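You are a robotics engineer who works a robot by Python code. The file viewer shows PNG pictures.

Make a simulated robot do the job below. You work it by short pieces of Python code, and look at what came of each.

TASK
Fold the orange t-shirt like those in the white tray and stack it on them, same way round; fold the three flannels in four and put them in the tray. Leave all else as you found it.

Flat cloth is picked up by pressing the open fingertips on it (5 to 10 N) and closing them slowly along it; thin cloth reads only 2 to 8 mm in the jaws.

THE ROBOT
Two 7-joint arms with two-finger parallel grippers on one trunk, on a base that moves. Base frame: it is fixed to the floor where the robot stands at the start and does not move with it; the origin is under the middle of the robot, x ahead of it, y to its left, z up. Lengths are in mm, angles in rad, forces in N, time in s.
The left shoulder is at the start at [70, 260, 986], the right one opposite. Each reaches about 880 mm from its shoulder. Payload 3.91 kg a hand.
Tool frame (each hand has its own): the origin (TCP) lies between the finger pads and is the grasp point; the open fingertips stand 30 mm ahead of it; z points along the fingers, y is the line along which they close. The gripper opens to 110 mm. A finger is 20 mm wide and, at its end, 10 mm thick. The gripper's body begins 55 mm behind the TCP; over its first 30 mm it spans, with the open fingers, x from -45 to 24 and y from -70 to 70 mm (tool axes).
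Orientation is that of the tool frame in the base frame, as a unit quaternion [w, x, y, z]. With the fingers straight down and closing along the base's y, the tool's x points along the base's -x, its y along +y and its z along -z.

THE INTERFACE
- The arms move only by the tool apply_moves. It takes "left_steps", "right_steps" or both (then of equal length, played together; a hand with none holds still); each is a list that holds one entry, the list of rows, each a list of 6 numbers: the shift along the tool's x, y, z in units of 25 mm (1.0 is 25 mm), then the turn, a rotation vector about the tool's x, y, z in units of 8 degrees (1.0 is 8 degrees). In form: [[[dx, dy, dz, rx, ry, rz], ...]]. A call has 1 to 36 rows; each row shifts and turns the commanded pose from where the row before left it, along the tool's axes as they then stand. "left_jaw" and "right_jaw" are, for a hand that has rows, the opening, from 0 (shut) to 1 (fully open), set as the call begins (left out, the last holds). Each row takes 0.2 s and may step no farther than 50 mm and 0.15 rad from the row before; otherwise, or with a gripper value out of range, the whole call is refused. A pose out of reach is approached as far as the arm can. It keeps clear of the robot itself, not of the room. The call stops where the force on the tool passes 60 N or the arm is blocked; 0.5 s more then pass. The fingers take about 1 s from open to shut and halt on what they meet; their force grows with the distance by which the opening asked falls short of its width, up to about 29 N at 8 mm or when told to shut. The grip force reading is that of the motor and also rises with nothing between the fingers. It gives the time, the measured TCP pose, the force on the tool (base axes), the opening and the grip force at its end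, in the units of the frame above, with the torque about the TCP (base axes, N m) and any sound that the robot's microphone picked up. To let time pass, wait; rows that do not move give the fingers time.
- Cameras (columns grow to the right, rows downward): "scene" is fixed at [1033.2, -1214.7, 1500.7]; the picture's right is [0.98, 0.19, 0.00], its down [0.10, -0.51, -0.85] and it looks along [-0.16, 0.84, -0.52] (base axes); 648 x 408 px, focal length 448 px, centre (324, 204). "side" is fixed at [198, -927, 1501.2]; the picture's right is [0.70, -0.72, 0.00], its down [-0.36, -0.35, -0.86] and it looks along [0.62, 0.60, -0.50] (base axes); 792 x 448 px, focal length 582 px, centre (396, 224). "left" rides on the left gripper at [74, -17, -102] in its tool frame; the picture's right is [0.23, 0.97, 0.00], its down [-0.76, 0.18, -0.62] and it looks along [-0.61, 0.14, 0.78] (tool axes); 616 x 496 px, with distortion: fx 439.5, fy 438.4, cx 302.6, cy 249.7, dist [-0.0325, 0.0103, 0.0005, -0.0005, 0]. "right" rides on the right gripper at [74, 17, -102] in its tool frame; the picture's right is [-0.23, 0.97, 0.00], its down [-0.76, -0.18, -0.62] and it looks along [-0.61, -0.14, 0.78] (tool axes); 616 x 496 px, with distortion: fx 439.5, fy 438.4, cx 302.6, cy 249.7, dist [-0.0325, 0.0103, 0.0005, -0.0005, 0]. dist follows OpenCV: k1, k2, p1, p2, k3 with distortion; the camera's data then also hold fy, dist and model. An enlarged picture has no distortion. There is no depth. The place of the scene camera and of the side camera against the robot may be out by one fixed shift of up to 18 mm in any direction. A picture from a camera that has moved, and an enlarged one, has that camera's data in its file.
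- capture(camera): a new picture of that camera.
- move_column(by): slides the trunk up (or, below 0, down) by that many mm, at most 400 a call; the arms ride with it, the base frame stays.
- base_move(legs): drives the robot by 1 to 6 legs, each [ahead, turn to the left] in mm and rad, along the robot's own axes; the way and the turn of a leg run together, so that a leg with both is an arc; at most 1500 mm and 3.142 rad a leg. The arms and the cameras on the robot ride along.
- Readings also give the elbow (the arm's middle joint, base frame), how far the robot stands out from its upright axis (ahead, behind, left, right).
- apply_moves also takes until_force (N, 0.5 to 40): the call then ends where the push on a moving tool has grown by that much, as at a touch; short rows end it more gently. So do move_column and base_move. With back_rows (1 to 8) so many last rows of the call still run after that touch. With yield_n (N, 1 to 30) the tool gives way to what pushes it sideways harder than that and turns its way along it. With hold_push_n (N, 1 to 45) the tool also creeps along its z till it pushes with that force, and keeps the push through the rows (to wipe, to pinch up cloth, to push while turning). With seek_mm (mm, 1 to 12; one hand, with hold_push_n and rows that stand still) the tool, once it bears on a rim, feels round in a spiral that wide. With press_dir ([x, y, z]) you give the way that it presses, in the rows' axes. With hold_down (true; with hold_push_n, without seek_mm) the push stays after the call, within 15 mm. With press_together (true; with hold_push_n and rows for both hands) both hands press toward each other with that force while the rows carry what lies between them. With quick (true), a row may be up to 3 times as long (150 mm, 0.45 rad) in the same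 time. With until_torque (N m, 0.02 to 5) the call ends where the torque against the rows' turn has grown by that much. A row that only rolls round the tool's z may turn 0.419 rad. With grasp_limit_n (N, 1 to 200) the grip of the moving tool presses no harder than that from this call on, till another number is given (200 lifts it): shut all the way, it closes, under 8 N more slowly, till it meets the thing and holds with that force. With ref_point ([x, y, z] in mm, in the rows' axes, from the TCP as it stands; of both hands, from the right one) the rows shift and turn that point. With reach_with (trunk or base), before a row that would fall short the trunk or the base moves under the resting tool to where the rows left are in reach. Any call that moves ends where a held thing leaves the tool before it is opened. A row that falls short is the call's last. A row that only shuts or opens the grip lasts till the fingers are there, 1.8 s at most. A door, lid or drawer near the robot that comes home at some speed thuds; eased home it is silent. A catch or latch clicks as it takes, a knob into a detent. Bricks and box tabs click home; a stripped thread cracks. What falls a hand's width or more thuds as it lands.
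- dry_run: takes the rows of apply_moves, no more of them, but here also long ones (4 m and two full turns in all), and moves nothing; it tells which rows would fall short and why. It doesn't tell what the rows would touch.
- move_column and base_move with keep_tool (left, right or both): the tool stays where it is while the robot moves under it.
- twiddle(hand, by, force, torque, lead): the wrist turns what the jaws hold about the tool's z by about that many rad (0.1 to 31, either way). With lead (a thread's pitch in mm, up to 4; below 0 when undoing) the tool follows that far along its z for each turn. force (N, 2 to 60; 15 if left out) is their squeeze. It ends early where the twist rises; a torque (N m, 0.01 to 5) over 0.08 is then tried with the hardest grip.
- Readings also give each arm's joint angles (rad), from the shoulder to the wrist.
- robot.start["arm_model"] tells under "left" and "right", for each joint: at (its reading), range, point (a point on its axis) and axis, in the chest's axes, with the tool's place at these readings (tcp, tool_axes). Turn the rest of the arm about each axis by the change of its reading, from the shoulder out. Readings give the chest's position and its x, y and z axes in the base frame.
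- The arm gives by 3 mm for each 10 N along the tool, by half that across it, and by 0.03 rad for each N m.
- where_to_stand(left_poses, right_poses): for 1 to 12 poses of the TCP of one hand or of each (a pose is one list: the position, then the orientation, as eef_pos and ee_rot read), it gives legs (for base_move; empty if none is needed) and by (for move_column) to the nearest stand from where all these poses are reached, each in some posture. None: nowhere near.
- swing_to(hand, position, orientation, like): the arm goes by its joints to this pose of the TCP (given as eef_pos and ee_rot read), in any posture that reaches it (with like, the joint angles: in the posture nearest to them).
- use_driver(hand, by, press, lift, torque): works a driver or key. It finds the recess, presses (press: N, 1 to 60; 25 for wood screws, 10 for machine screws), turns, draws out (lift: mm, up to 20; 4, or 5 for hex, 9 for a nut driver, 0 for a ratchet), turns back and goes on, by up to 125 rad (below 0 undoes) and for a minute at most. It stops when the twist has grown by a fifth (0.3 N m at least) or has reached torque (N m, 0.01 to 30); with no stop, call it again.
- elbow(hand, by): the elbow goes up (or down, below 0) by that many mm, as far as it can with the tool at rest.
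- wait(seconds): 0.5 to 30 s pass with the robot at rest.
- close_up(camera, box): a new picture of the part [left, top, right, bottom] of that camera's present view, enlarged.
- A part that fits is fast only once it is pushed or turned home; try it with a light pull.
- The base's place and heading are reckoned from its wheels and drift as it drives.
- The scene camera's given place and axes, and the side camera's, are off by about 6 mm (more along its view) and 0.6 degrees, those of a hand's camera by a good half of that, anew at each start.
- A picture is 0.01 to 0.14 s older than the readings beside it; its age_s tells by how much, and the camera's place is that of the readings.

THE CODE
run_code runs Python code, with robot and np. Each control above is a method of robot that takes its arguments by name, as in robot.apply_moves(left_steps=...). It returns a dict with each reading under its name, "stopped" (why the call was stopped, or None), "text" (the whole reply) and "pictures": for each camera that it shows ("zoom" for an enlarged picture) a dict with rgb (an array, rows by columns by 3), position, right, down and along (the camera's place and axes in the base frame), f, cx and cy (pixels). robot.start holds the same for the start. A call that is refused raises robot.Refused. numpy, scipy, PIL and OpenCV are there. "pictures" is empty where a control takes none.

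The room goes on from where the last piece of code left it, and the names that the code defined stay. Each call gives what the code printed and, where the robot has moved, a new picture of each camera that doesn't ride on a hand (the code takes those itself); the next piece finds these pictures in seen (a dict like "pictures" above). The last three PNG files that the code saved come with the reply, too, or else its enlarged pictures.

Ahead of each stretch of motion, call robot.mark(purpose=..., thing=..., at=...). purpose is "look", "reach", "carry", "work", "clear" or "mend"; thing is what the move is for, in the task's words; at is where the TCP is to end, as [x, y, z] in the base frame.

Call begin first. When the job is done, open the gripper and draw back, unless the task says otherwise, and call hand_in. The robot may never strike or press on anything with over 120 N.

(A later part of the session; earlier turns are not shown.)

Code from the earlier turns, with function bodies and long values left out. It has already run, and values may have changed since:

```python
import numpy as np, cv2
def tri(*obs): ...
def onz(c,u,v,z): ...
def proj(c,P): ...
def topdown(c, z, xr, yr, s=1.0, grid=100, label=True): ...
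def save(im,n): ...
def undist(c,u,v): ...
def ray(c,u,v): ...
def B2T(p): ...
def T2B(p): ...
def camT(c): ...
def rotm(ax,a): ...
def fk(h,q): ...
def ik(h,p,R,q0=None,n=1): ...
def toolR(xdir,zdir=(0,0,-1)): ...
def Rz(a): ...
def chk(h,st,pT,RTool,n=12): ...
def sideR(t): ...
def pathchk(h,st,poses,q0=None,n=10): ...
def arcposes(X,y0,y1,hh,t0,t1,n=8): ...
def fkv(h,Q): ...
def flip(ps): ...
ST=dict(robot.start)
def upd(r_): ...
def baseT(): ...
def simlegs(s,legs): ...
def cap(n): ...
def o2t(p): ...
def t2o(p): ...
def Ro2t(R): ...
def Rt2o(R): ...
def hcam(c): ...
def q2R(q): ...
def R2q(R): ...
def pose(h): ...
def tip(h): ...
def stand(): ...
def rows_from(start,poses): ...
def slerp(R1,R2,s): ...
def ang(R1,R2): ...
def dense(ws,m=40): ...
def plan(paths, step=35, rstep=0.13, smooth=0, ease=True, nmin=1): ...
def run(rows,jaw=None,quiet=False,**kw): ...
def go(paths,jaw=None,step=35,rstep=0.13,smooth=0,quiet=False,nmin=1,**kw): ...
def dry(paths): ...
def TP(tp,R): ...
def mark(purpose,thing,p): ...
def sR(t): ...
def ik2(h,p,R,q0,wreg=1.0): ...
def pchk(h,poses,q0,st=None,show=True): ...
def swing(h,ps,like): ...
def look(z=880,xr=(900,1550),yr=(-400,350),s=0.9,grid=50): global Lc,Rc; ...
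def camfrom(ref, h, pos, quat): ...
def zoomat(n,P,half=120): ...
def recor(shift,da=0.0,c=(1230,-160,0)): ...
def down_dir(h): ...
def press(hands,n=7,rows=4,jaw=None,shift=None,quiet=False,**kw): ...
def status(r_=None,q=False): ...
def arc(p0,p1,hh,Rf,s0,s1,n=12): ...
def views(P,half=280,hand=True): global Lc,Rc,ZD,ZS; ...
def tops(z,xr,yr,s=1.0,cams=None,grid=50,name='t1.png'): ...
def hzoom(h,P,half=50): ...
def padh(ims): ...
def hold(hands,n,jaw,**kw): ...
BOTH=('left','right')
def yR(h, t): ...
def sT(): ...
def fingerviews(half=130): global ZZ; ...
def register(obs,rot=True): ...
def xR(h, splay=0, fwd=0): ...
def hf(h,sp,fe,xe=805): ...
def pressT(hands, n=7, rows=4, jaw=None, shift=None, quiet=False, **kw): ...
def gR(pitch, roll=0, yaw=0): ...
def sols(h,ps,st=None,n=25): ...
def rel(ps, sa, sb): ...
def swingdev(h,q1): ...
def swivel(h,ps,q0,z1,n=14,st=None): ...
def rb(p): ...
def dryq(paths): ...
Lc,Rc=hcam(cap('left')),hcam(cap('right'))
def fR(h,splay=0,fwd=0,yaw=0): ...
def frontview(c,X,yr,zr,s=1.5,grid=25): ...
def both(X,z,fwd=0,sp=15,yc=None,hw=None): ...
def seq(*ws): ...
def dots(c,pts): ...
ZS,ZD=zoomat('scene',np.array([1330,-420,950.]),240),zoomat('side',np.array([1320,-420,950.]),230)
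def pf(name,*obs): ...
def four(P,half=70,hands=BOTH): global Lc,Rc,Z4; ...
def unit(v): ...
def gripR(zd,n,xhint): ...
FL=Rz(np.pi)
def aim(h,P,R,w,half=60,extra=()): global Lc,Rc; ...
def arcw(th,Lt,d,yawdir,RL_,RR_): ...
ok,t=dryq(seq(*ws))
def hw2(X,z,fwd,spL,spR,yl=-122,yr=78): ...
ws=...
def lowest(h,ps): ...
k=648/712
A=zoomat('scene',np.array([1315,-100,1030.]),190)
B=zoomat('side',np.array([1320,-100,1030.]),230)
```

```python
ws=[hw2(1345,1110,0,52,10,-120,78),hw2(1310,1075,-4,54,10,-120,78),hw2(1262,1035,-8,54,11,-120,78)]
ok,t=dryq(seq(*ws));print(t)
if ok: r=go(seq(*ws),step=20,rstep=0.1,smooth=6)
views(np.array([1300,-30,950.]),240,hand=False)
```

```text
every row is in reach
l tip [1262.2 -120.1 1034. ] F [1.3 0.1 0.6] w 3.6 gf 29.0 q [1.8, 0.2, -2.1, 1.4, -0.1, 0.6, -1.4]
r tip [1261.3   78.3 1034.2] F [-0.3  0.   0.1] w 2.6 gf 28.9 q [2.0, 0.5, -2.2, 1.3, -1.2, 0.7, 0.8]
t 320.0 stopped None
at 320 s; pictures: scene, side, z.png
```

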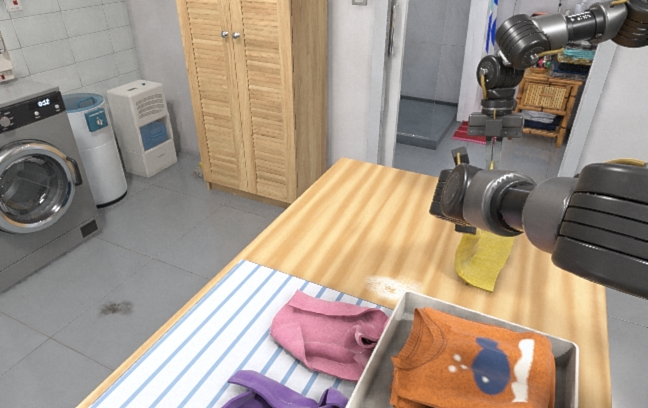

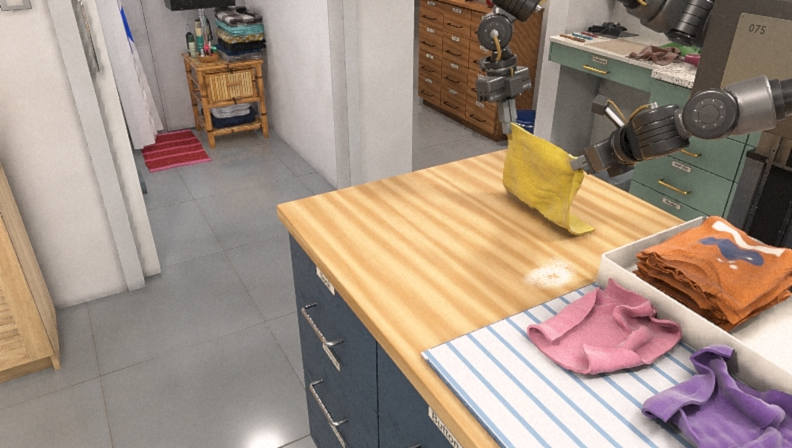

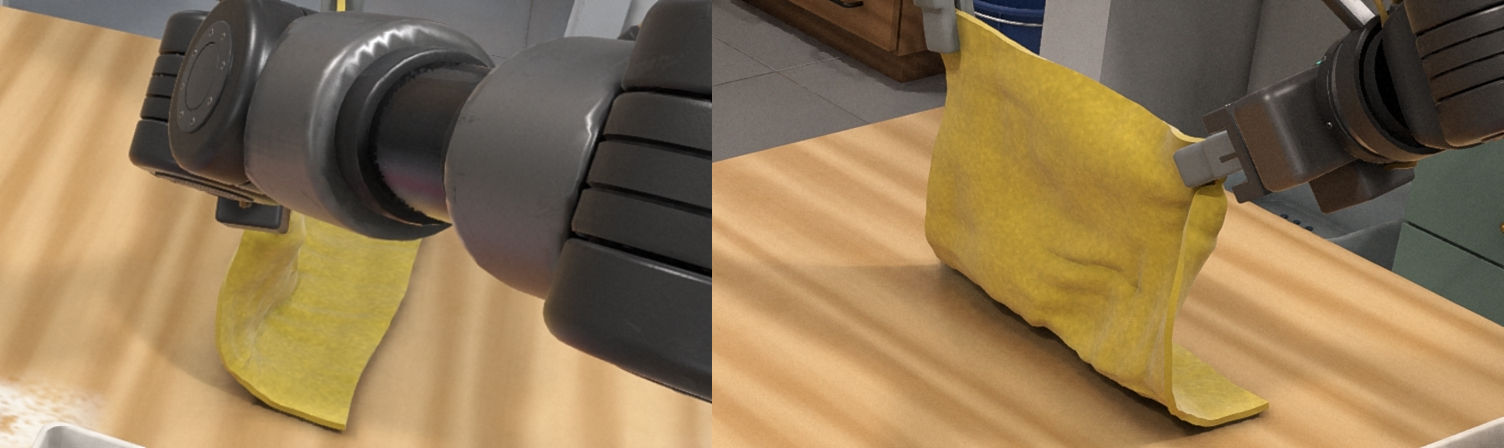

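```python
E0=pf('BL',(ZS,347*k,427*k),(ZD,1268-712,403));print(onz(ZS,347*k,427*k,880),onz(ZS,420*k,245*k,880))
xe=E0[0]
ws=[hw2(xe-110,1003,-6,52,11,-120,78),hw2(xe-95,985,8,46,10,-120,78),hw2(xe-55,958,24,38,10,-120,78),hw2(xe-32,935,32,33,9,-120,78)]
ok,t=dryq(seq(*ws));print(t)
if ok: r=go(seq(*ws),step=18,rstep=0.1,smooth=6)
views(np.array([1280,-30,910.]),220)
```

```text
BL [1324. -146.  883.] [2.7, 2.7]
[1323.71737901 -138.70135742  880.        ] [1340.88252669   75.21036193  880.        ]
every row is in reach
l tip [1292.3 -120.1  935. ] F [ 1.8 -0.1  0.6] w 3.6 gf 29.3 q [1.8, 0.1, -2.2, 1.8, -0.3, -0.5, -1.8]
r tip [1292.    77.4  935.2] F [-0.2 -0.1  0.1] w 2.6 gf 28.8 q [1.8, 0.9, -2.1, 2.1, -0.8, -0.5, 1.1]
t 323.3 stopped None
at 324 s; pictures: scene, side, z.png, h.png
```

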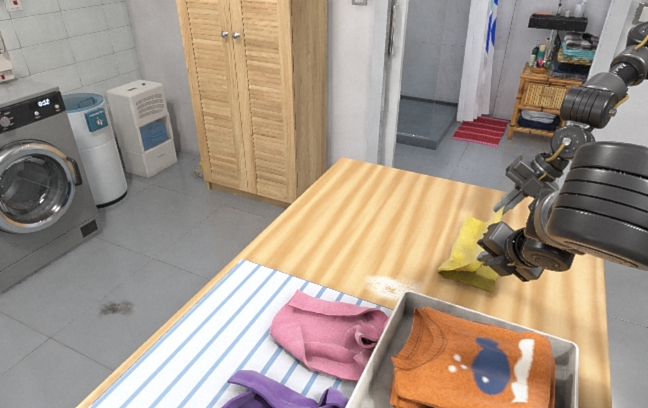

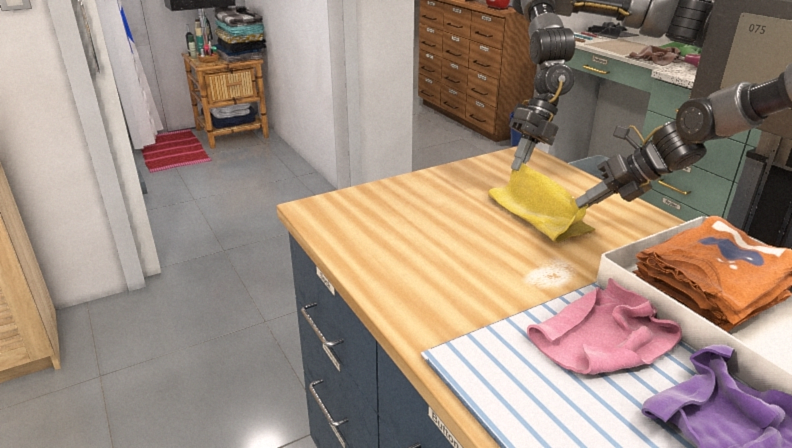

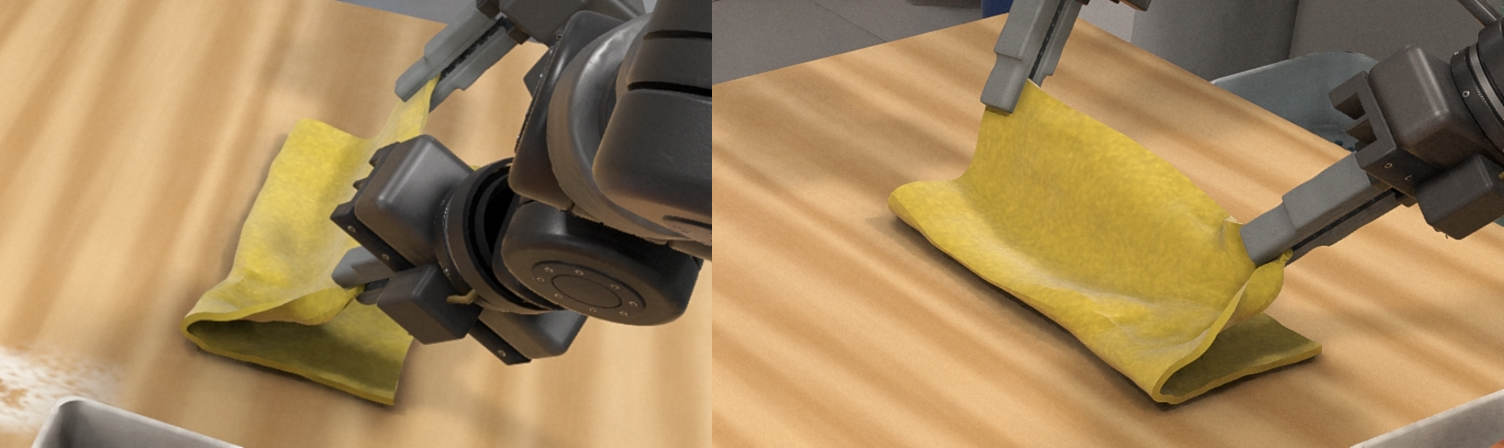

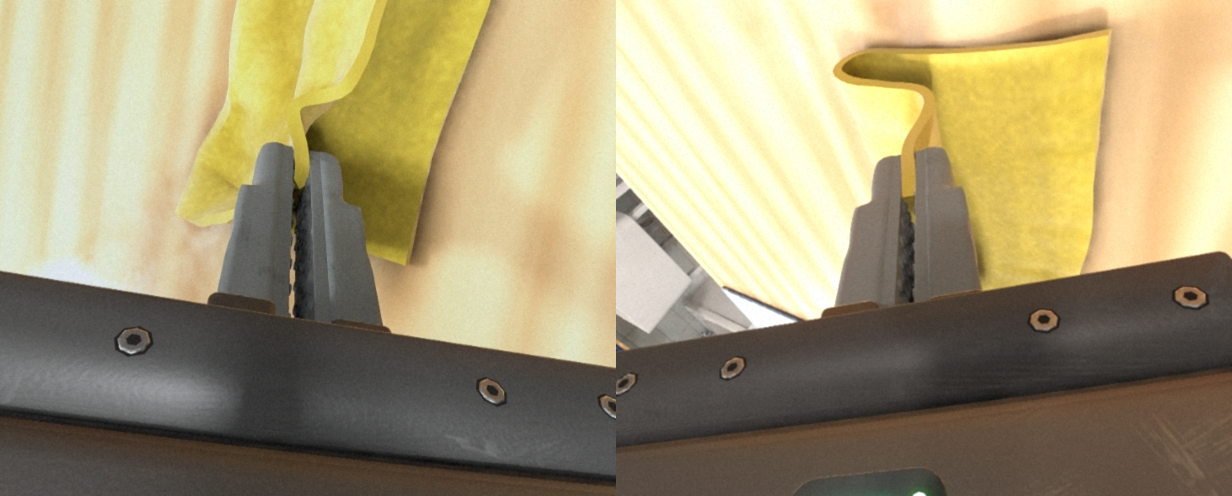

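```python
print('L',onz(Lc,411,264,880).round(0),'R',onz(Rc,496,30,880).round(0))
print('fixed L',tri((ZS,394*k,402*k),(ZD,1322-712,347)))
print('fold L',tri((ZS,183*k,325*k),(ZD,1152-712,388)),'fold R',tri((Rc,834-616,68),(ZD,890-712,200)))
```

```text
L [1324. -143.  880.] R [1340.  105.  880.]
fixed L (array([1323.04273207, -147.52940691,  883.28735644]), [2.6, 2.6])
fold L (array([1209.11187667, -142.40095943,  890.27149395]), [1.9, 1.9]) fold R (array([1225.63832874,   90.16265911,  886.85274401]), [2.7, 2.7])
at 324 s; pictures: none, as the robot has not moved
```

```python
RL,RR=fR('left',27,40)@FL,fR('right',8,42)
w1={'left':TP([1312,-121,912],fR('left',30,37)@FL),'right':TP([1318,79,910],fR('right',8,38))}
w2={'left':TP([1314,-121,896],RL),'right':TP([1322,80,893],RR)}
for h in BOTH: print(h,lowest(h,w2[h]))
ok,t=dryq(seq(w1,w2));print(t)
if ok:
    r=go(seq(w1,w2),step=10,rstep=0.08,smooth=3)
    def upaxis(R): return R[:,1]*np.sign(R[2,1])
    w3={h:TP(tip(h)+7*upaxis(R_),R_) for h,R_ in(('left',RL),('right',RR))}
    mark('clear','yellow flannel',TP([1370,90,950],RR)[0])
    r=go(seq(w3),jaw=18,nmin=2,quiet=True)
    w4={'left':TP(tip('left')+[32,-14,8],RL),'right':TP(tip('right')+[36,4,8],RR)}
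    w5={'left':TP([1365,-175,985],fR('left',27,30)@FL),'right':TP([1375,90,985],fR('right',8,28))}
    ok,t=dryq(seq(w4,w5));print(t)
    if ok: r=go(seq(w4,w5),step=22,smooth=3)
views(np.array([1280,-30,900.]),220)
```

```text
left (array([1403., -200.,  893.]), np.float64(-213.0))
right (array([1428.,  116.,  906.]), np.float64(47.0))
every row is in reach
l tip [1314.  -120.6  896.1] F [1.4 0.7 0.9] w 3.6 gf 29.2 q [1.7, -0.0, -2.2, 1.9, -0.5, -0.8, -1.7]
r tip [1322.1   80.7  893.3] F [-0.3 -1.9  0.2] w 2.6 gf 29.0 q [1.6, 1.0, -2.1, 2.2, -0.5, -0.9, 0.8]
t 325.5 stopped None
every row is in reach
l tip [1364.7 -174.8  985.6] F [ 1.4 -0.7  0.4] w 17.8 gf 0.1 q [1.9, 0.2, -2.1, 2.2, -0.7, -0.6, -1.4]
r tip [1374.7   90.2  985.5] F [0.1 0.3 0. ] w 17.8 gf 0.1 q [2.0, 1.0, -2.1, 2.4, -1.0, -0.4, 1.3]
t 328.3 stopped None
at 328 s; pictures: scene, side, z.png, h.png
```

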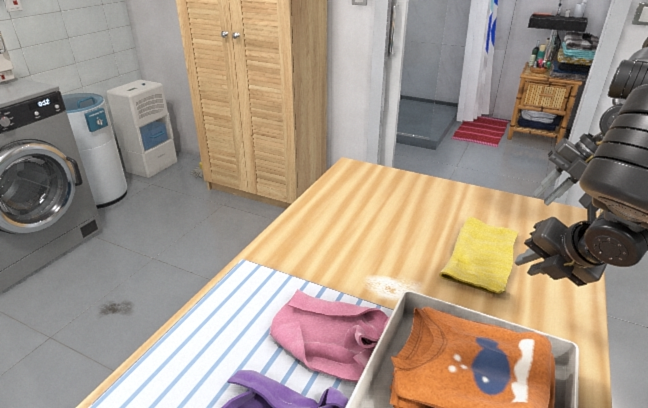

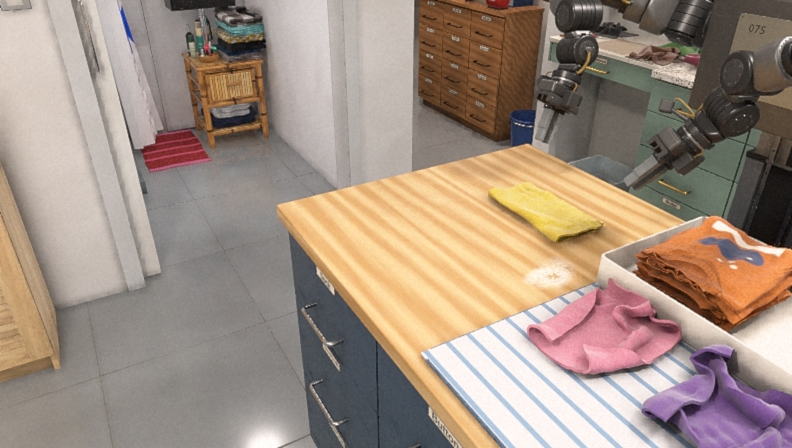

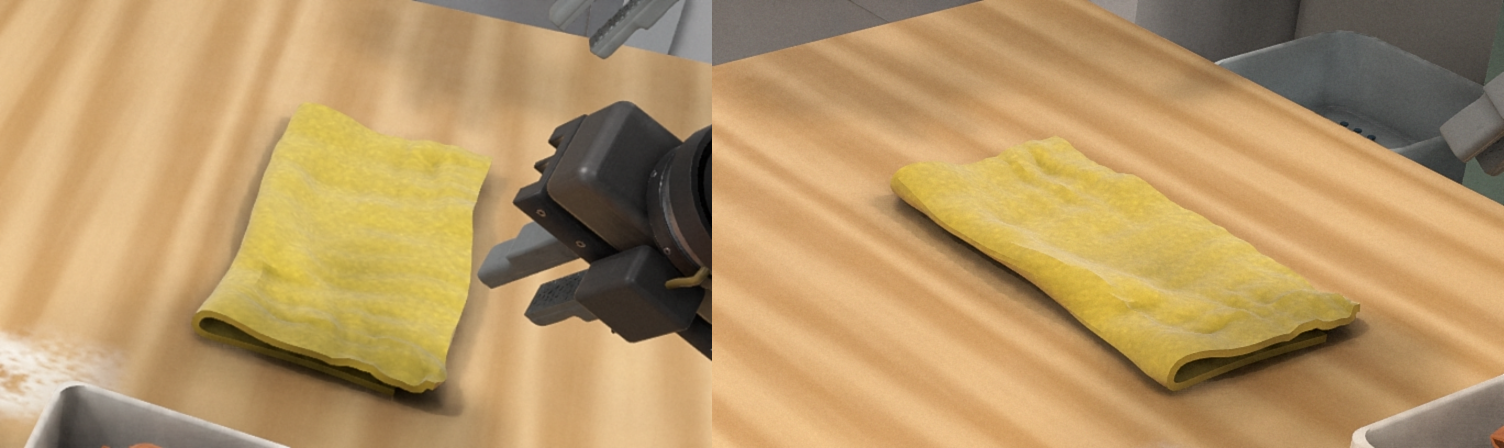

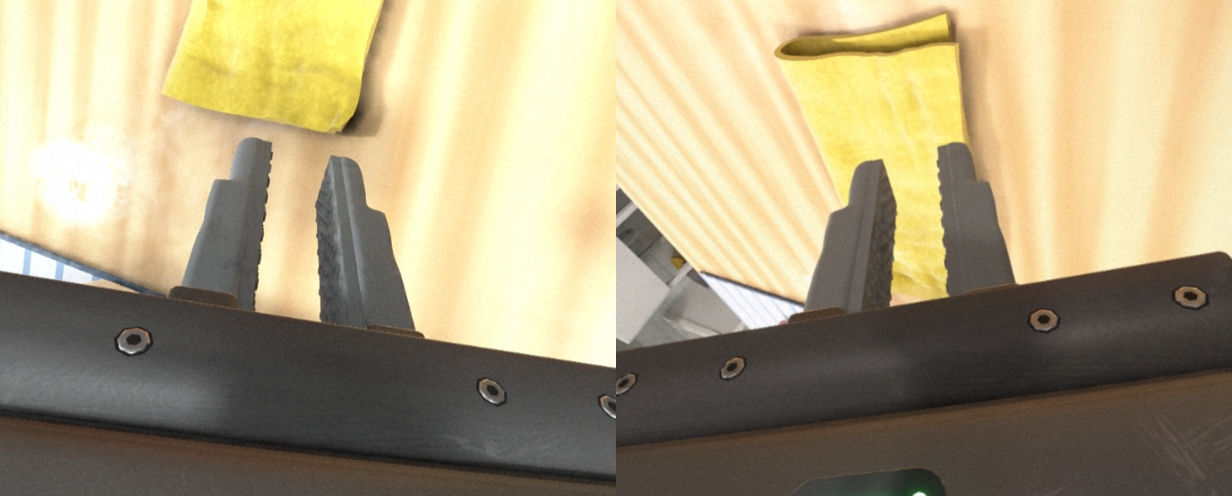

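```python
save(np.hstack([topdown(c_,884,(1170,1390),(-190,140),2.2,grid=20) for c_ in (ZS,ZD)]),'t1.png')
save(np.hstack([topdown(c_,884,(1170,1390),(-190,140),2.2,grid=20) for c_ in (Lc,Rc)]),'t2.png')
print(onz(Rc,946-616,13,880).round(0),onz(Rc,958-616,43,886).round(0),onz(Rc,776-616,52,890).round(0))
print(onz(Lc,162,94,892).round(0),onz(Lc,260,118,886).round(0),onz(Lc,345,130,892).round(0))
```

```text
[1342.  105.  880.] [1349.   93.  886.] [1229.   93.  890.]
[1214. -141.  892.] [1286. -146.  886.] [1343. -145.  892.]
at 328 s; pictures: t1.png, t2.png
```

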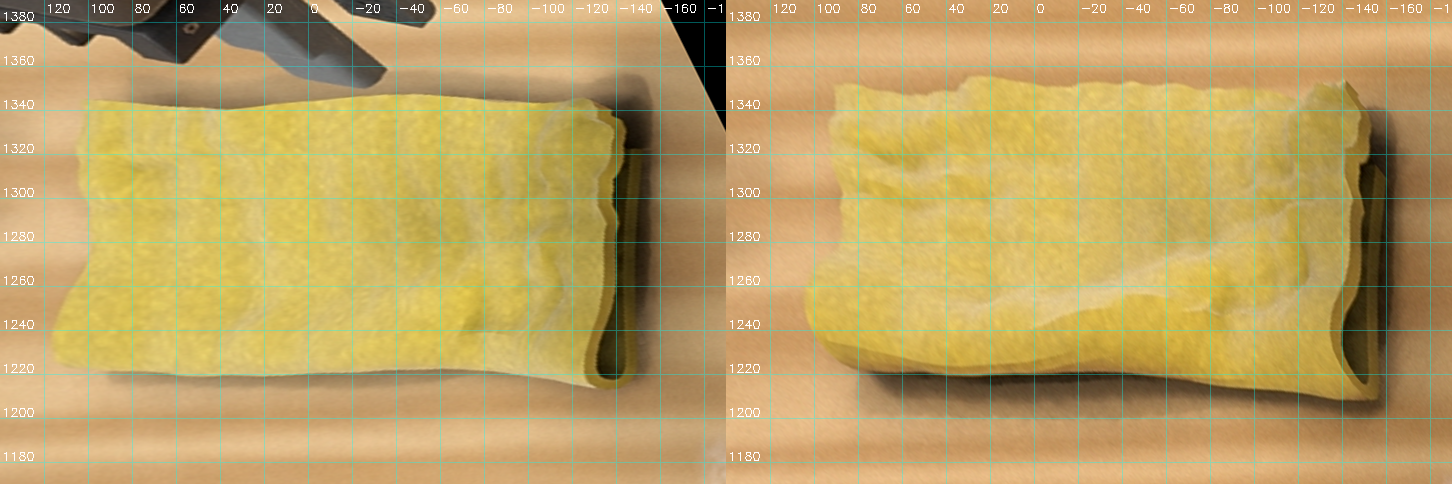

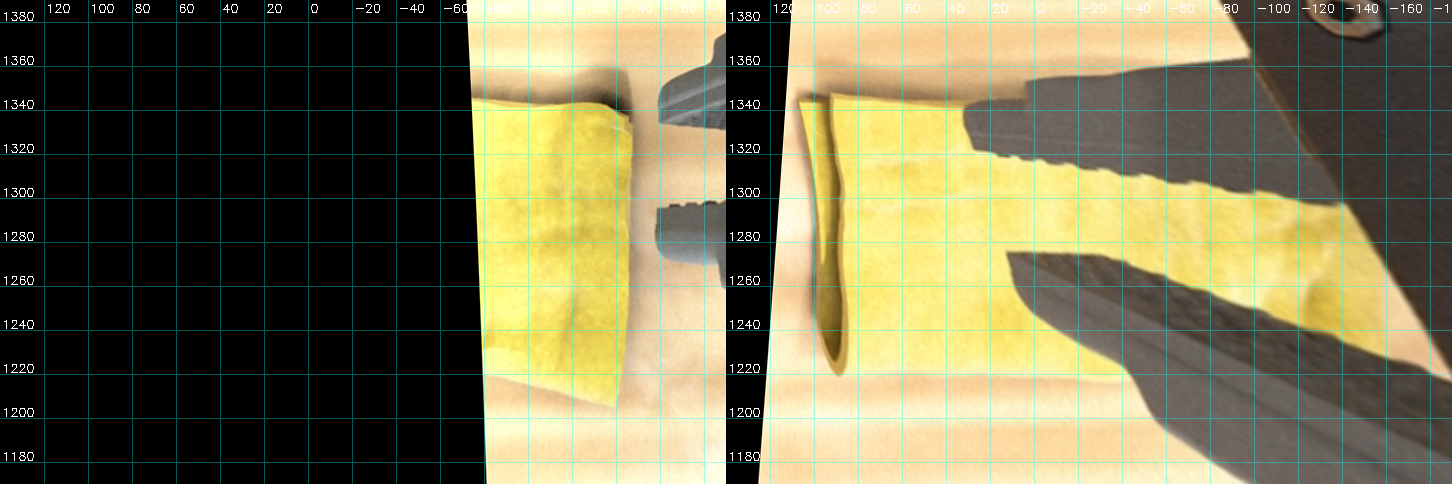

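```python
def yF(t,fwd=0,yaw=0): return Rz(np.radians(yaw))@rotm((0,1,0),np.radians(fwd))@rotm((1,0,0),np.radians(t))@toolR((-1,0,0))
RP=yF(10)
Rw=[TP([1320,-30,990],slerp(pose('right')[1],RP,0.55)),TP([1282,-139,925],RP)]
Lw=[TP([1335,-260,1060],slerp(pose('left')[1],yF(35),0.5)),TP([1300,-330,1075],yF(35))]
fold2=[TP([1282,-135,888],RP),TP([1282,-90,945],yF(0)),TP([1282,-20,975],yF(-10)),TP([1282,45,940],yF(-30)),TP([1282,75,903],yF(-42))]
pchk('right',Rw+fold2,ST['right_joint angles']);pchk('left',Lw+[TP([1282,-15,895],yF(40))],ST['left_joint angles'])
print(dryq({'left':Lw+[Lw[-1]]*5,'right':Rw+fold2}))
```

```text
right [1325  -28 1020] 0.0 [ 2.04  0.43 -2.12  1.95 -1.02  0.13  0.6 ] elbow [1453  189 1374]
right [1282 -144  955] 0.0 [ 1.86 -0.12 -2.23  1.31 -1.15  0.42 -0.17] elbow [1416  -13 1317]
right [1282 -140  918] 0.0 [ 1.78 -0.11 -2.22  1.28 -1.15  0.35 -0.19] elbow [1409  -11 1286]
right [1282  -90  975] 0.0 [ 1.9   0.16 -2.15  1.53 -1.05  0.35 -0.2 ] elbow [1415   89 1335]
right [1282  -15 1005] 0.0 [ 1.95  0.45 -2.12  1.65 -1.    0.37 -0.34] elbow [1443  197 1341]
right [1282   60  966] 0.0 [ 1.81  0.77 -2.12  1.61 -0.76  0.49 -0.6 ] elbow [1490  300 1281]
right [1282   95  925] 0.0 [ 1.65  0.86 -2.11  1.47 -0.59  0.66 -0.74] elbow [1510  327 1234]
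left [1341 -273 1086] 0.0 [ 2.06  0.46 -1.96  2.03 -0.78  0.09 -0.78] elbow [1465 -606 1382]
left [1300 -347 1100] 0.0 [ 1.94  0.65 -1.87  1.75 -0.83  0.51 -0.26] elbow [1482 -670 1335]
left [1282  -34  918] 0.0 [ 1.43 -0.09 -1.73  1.09 -0.73  0.2  -0.34] elbow [1410 -401 1171]
(True, 'every row is in reach')
at 328 s; pictures: scene, side
```

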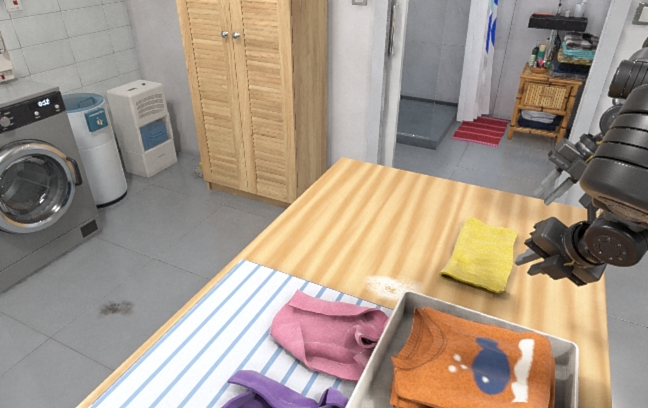

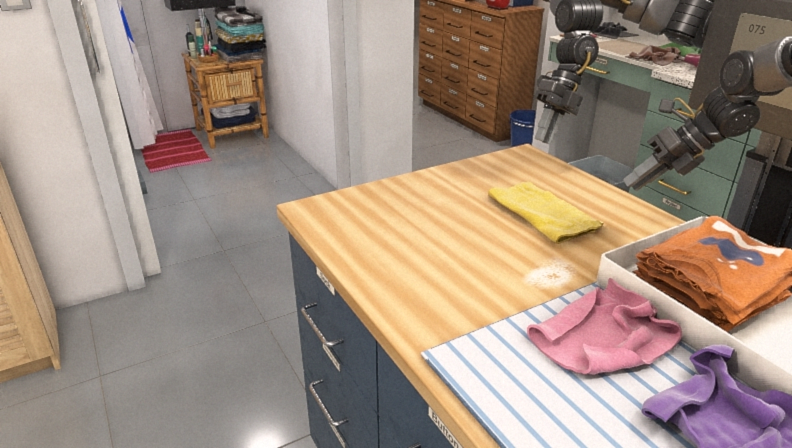

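```python
Lw[0]=TP([1345,-230,1058],Lw[0][1])
Rw[1]=TP([1282,-138,905],RP)
mark('reach','yellow flannel end',TP([1282,-135,881],RP)[0])
r=go({'left':Lw,'right':Rw},jaw={'right':32,'left':50},step=35,smooth=6)
c,im=aim('right',np.array([1282,-135,880.]),RP,32,70)
save(padh([im,topdown(Rc,882,(1200,1360),(-200,-80),3.1,grid=20)]),'h.png')
```

```text
l tip [1300.3 -330.2 1074.8] F [0.9 0.  0.1] w 49.8 gf 0.0 q [2.0, 0.6, -1.9, 1.8, -0.8, 0.5, -0.2]
r tip [1282.  -137.5  903.4] F [0.2 0.1 0.1] w 31.7 gf 0.1 q [1.8, -0.1, -2.2, 1.3, -1.2, 0.4, -0.2]
t 332.0 stopped None
at 332 s; pictures: scene, side, h.png
```

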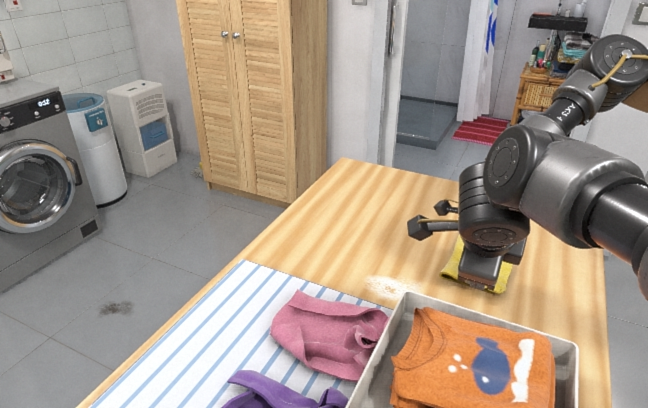

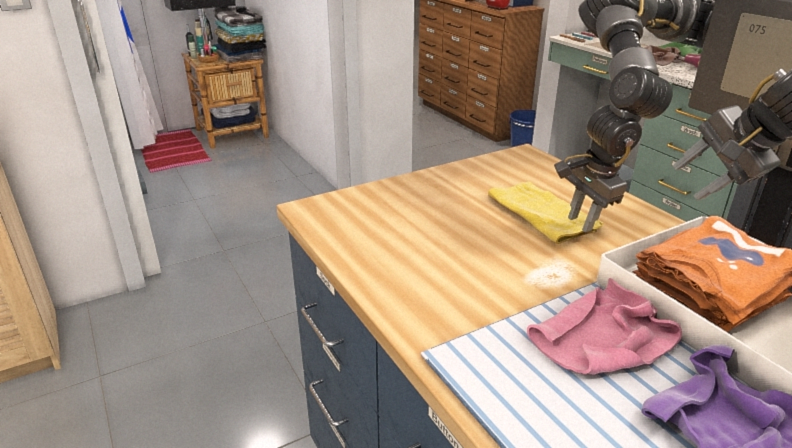

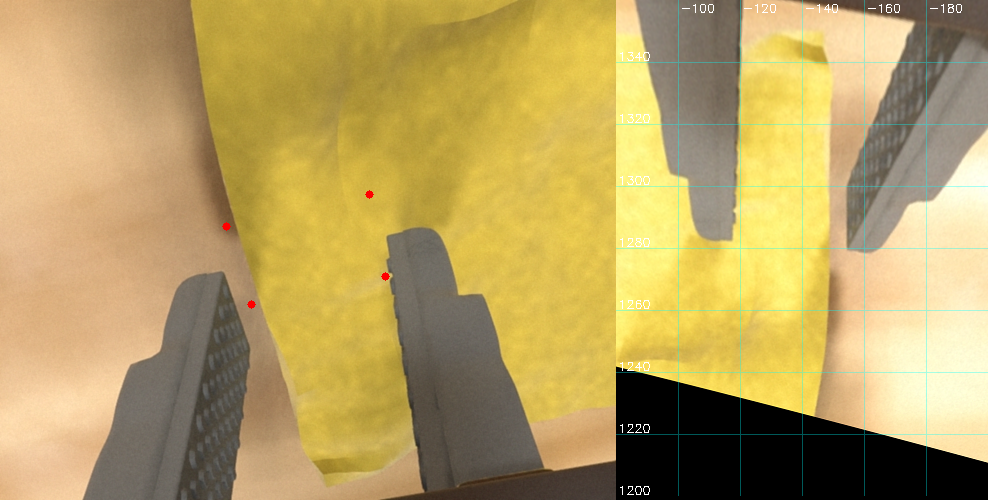

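```python
r=go({'right':[TP([1282,-138,885],RP)]},step=12,quiet=True)
r=press(['right'],6,rows=4)
r=press(['right'],6,rows=3,jaw=19,shift={'right':[0,6.5,0]},quiet=True)
r=press(['right'],6,rows=3,jaw=0,shift={'right':[0,6,0]})
four(np.array([1282,-130,890.]),70,hands=['right','left'])
```

```text
l tip [1300.5 -330.6 1075. ] F [ 0.9 -0.1  0.2] w 49.8 gf 0.0 q [2.0, 0.6, -1.9, 1.8, -0.8, 0.5, -0.2]
r tip [1282.1 -139.1  878.5] F [-0.1  0.8  2.1] w 31.7 gf 0.1 q [1.8, -0.1, -2.2, 1.3, -1.1, 0.4, -0.2]
t 333.7 stopped None | left_mean force: [0.78, -0.24, 0.14] / right_mean force: [-0.19, 0.08, 0.55]
l tip [1301.2 -330.4 1075.2] F [ 0.9 -0.1  0.1] w 49.8 gf 0.0 q [2.0, 0.6, -1.9, 1.8, -0.8, 0.5, -0.2]
r tip [1281.8 -127.6  880.7] F [-0.2 -2.3  8.4] w 7.6 gf 16.4 q [1.8, -0.1, -2.2, 1.3, -1.1, 0.3, -0.2]
t 335.7 stopped None
{'scene': (408, 648), 'side': (448, 792), 'right': (500, 616), 'left': (500, 616)}
at 336 s; pictures: scene, side, z.png, h.png
```

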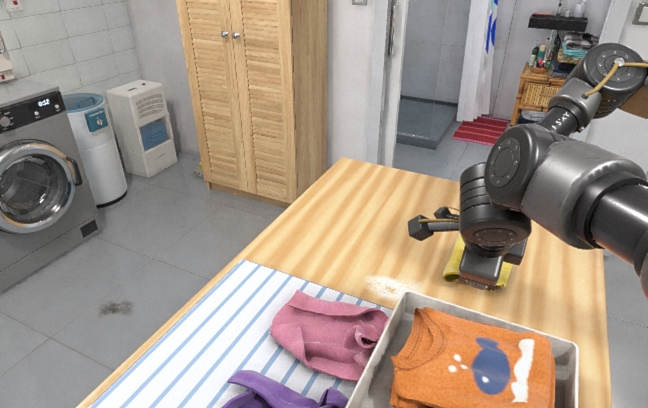

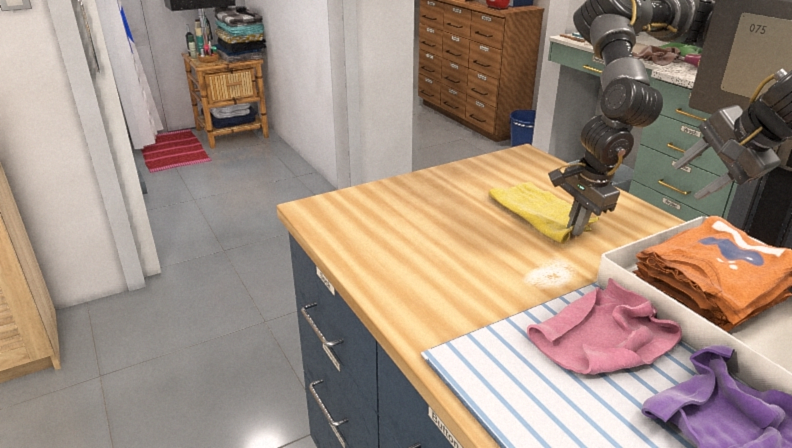

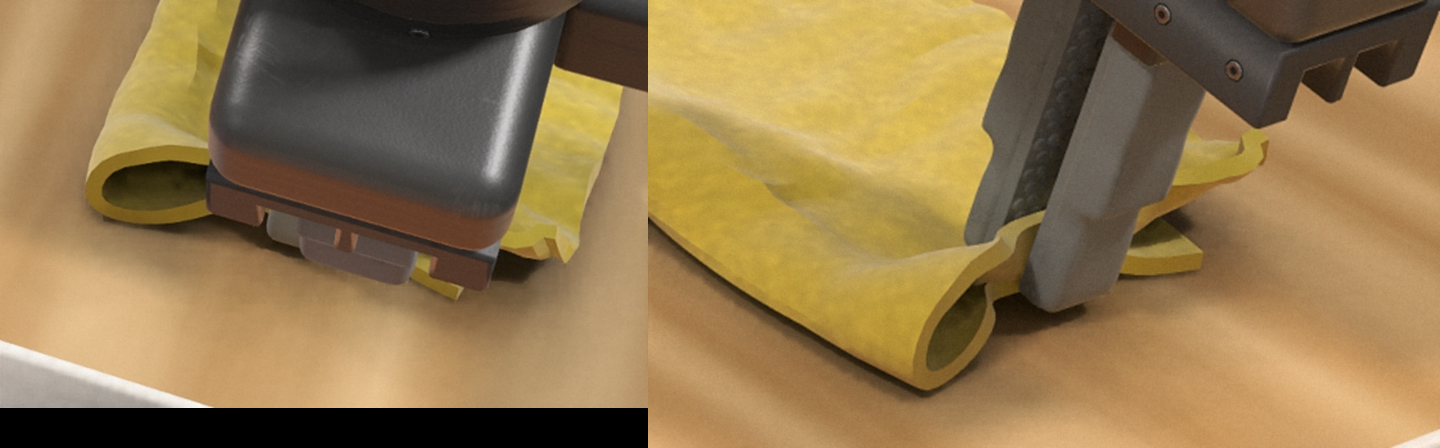

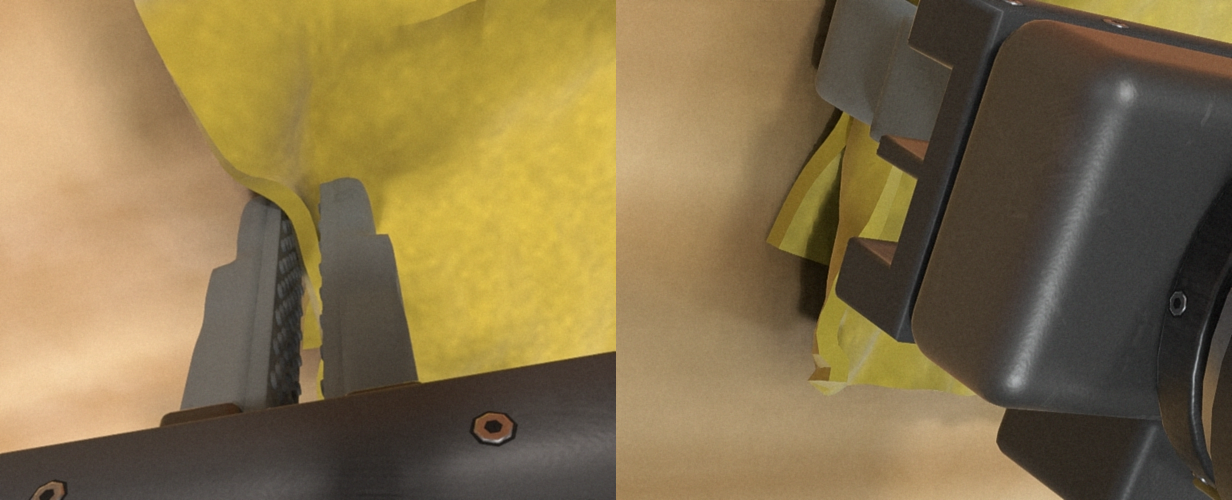

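```python
mark('work','yellow flannel second fold',TP([1282,75,903],yF(-42))[0])
r=go({'right':[TP([1282,-123,905],yF(9)),TP([1282,-105,932],yF(4))]},step=14,smooth=3)
four(np.array([1282,-110,905.]),80,hands=['right','left'])
```

```text
l tip [1300.2 -330.5 1074.9] F [1.  0.1 0.2] w 49.8 gf 0.1 q [2.0, 0.6, -1.9, 1.8, -0.8, 0.5, -0.2]
r tip [1282.5 -103.7  928.2] F [-0.  -0.2 -0.2] w 4.0 gf 28.8 q [1.9, 0.1, -2.2, 1.4, -1.1, 0.3, -0.2]
t 337.4 stopped None
{'scene': (408, 648), 'side': (448, 792), 'right': (500, 616), 'left': (500, 616)}
at 338 s; pictures: scene, side, z.png, h.png
```

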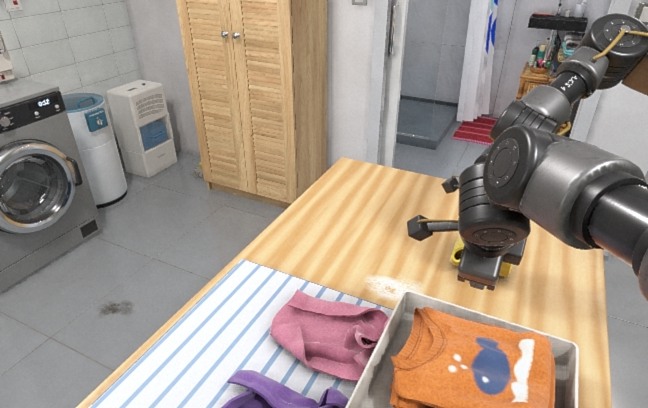

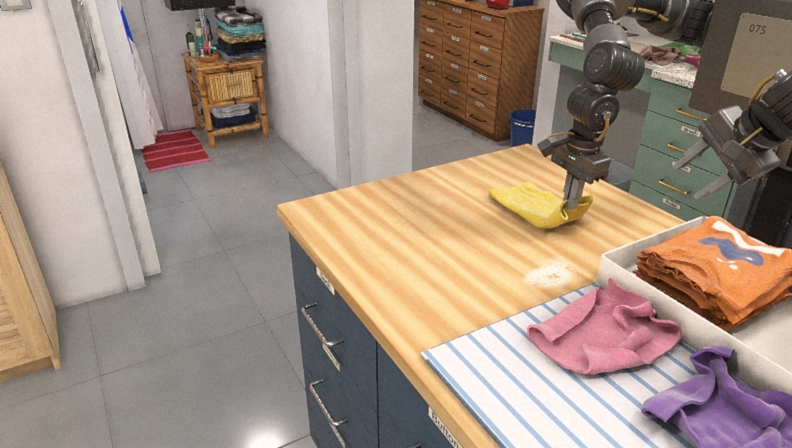

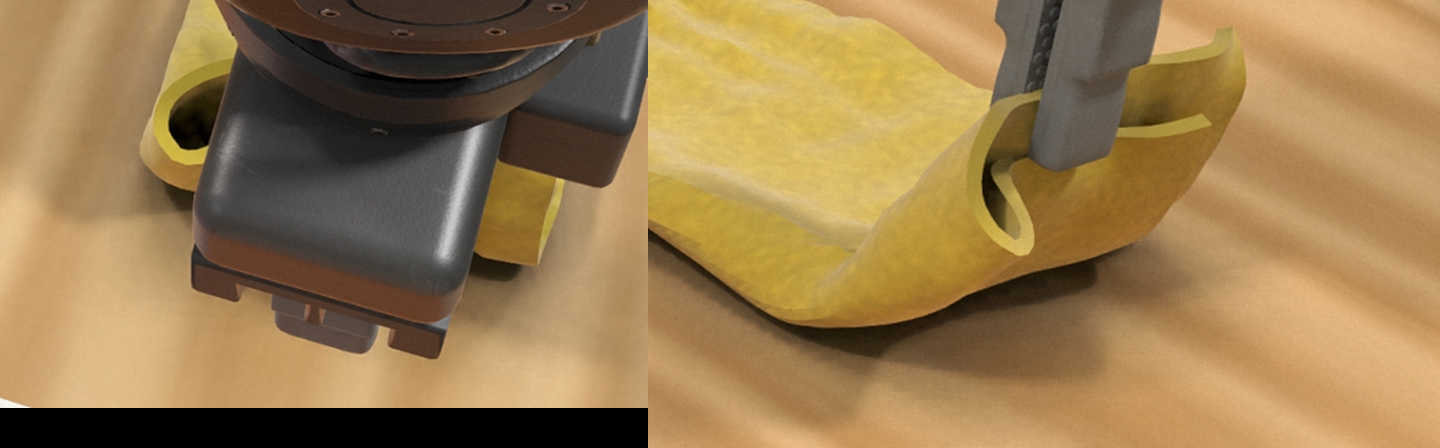

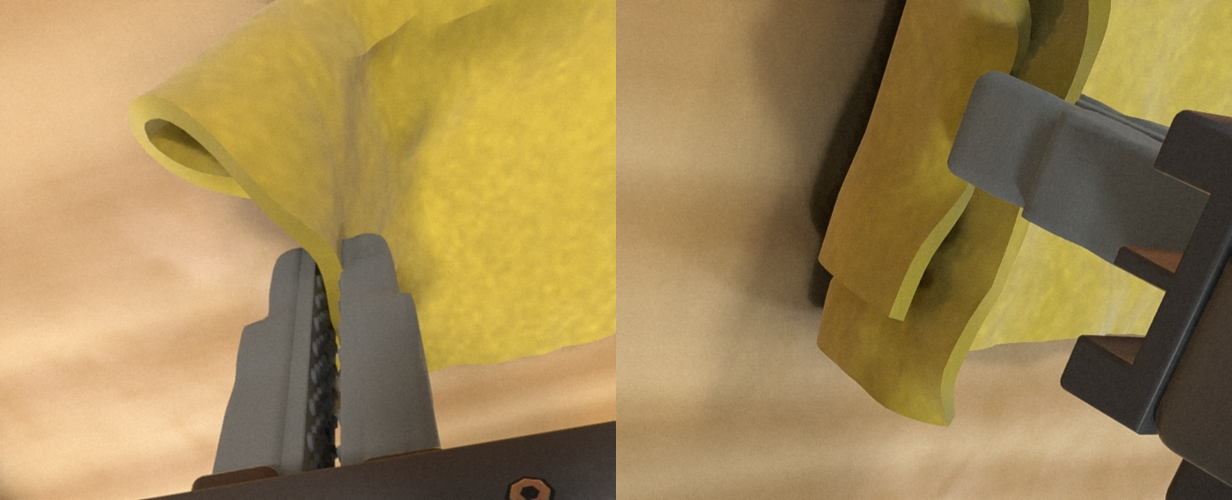

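```python
r=go({'right':[TP([1282,-60,965],yF(-3)),TP([1283,-5,972],yF(-14)),TP([1284,45,950],yF(-28)),TP([1285,68,925],yF(-38))]},step=18,rstep=0.1,smooth=6)
views(np.array([1282,30,900.]),170)
```

```text
l tip [1300.2 -330.2 1074.9] F [1.1 0.2 0.3] w 49.8 gf 0.2 q [2.0, 0.6, -1.9, 1.8, -0.8, 0.5, -0.2]
r tip [1284.6   68.3  924.5] F [-0.2 -0.1  0.2] w 3.0 gf 28.8 q [1.7, 0.9, -2.1, 1.5, -0.7, 0.6, -0.7]
t 340.9 stopped None
at 341 s; pictures: scene, side, z.png, h.png
```

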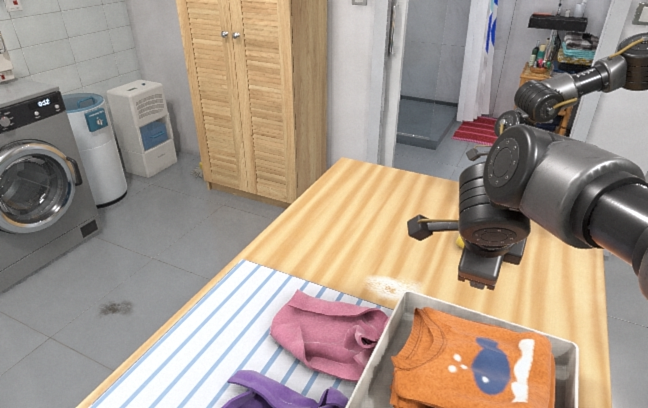

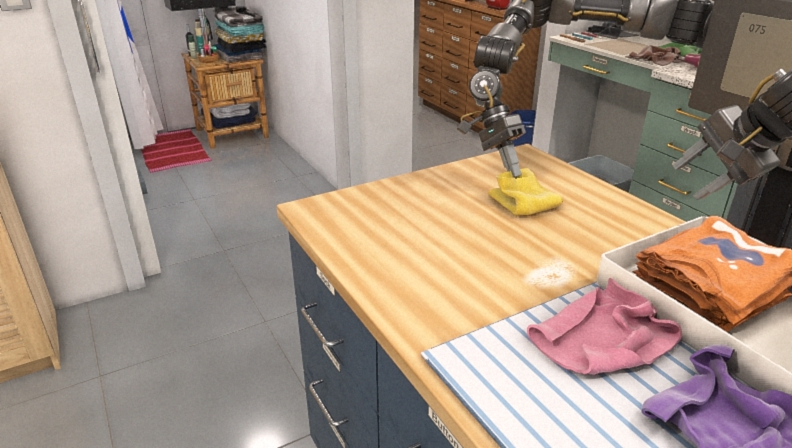

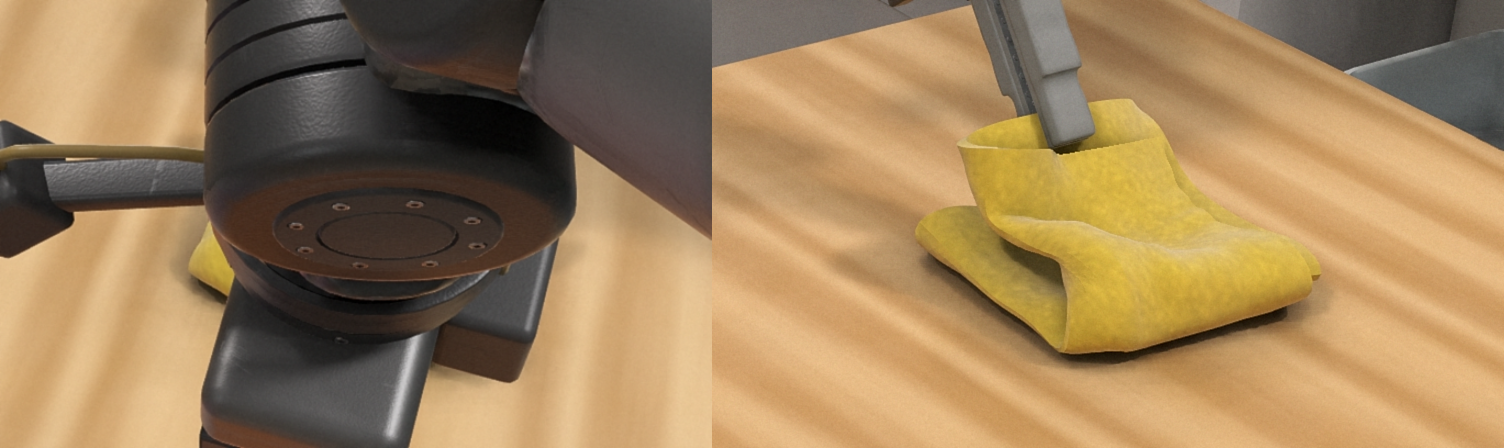

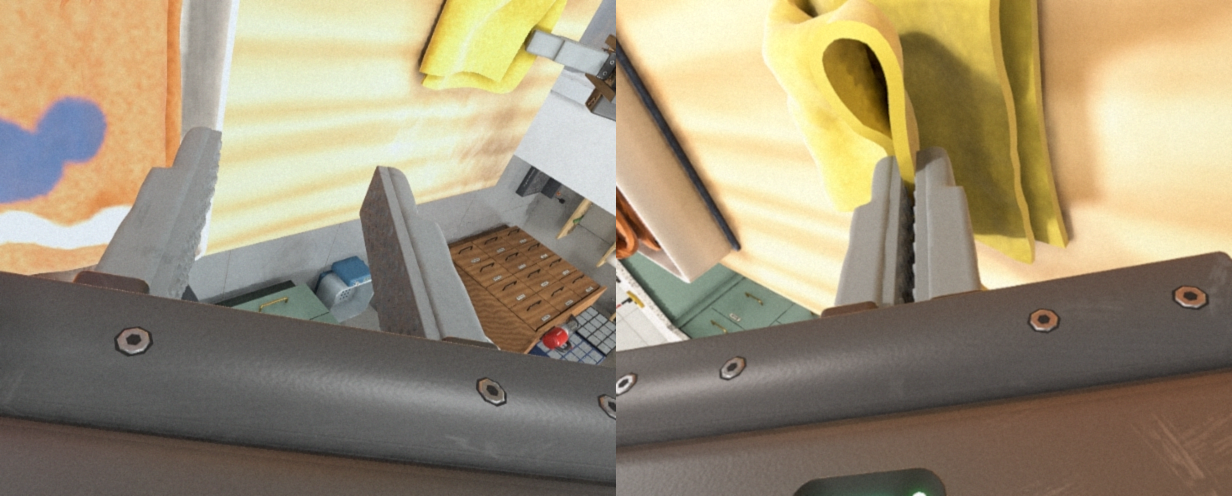

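```python
e1=onz(Rc,1010-616,130,885);e2=onz(Rc,1040-616,130,880);print(e1.round(0),e2.round(0),onz(Rc,1068-616,245,880).round(0))
ye=e2[1];RR=yF(-44)
w=TP([1285,ye-14,898],RR);print(lowest('right',w))
r=go({'right':[TP([1285,ye-19,910],yF(-42)),w]},step=10,rstep=0.08,smooth=2)
mark('clear','yellow flannel',TP([1300,170,990],RR)[0])
r=go({'right':[TP(tip('right')+7*upaxis(RR),RR)]},jaw=18,nmin=2,quiet=True)
r=go({'right':[TP(tip('right')+[0,36,8],RR),TP([1295,160,975],yF(-45))]},step=22,smooth=3)
views(np.array([1282,30,900.]),170)
```

```text
[1284.   82.  885.] [1285.   92.  880.] [1337.  102.  880.]
(array([1330.,  187.,  911.]), np.float64(87.0))
l tip [1300.5 -329.8 1074.9] F [1.3 0.2 0.2] w 49.8 gf 0.0 q [2.0, 0.6, -1.9, 1.8, -0.8, 0.5, -0.2]
r tip [1285.1   77.4  898.1] F [-0.1 -0.3  0.5] w 3.0 gf 29.2 q [1.6, 0.9, -2.1, 1.5, -0.6, 0.7, -0.8]
t 342.2 stopped None
l tip [1300.6 -330.  1074.9] F [0.9 0.  0.2] w 49.8 gf 0.1 q [2.0, 0.6, -1.9, 1.8, -0.8, 0.5, -0.2]
r tip [1294.3  160.3  975.5] F [-0.1  0.1  0.2] w 18.2 gf 0.1 q [1.8, 1.0, -2.2, 1.4, -0.8, 0.9, -0.9]
t 344.7 stopped None
at 345 s; pictures: scene, side, z.png, h.png
```

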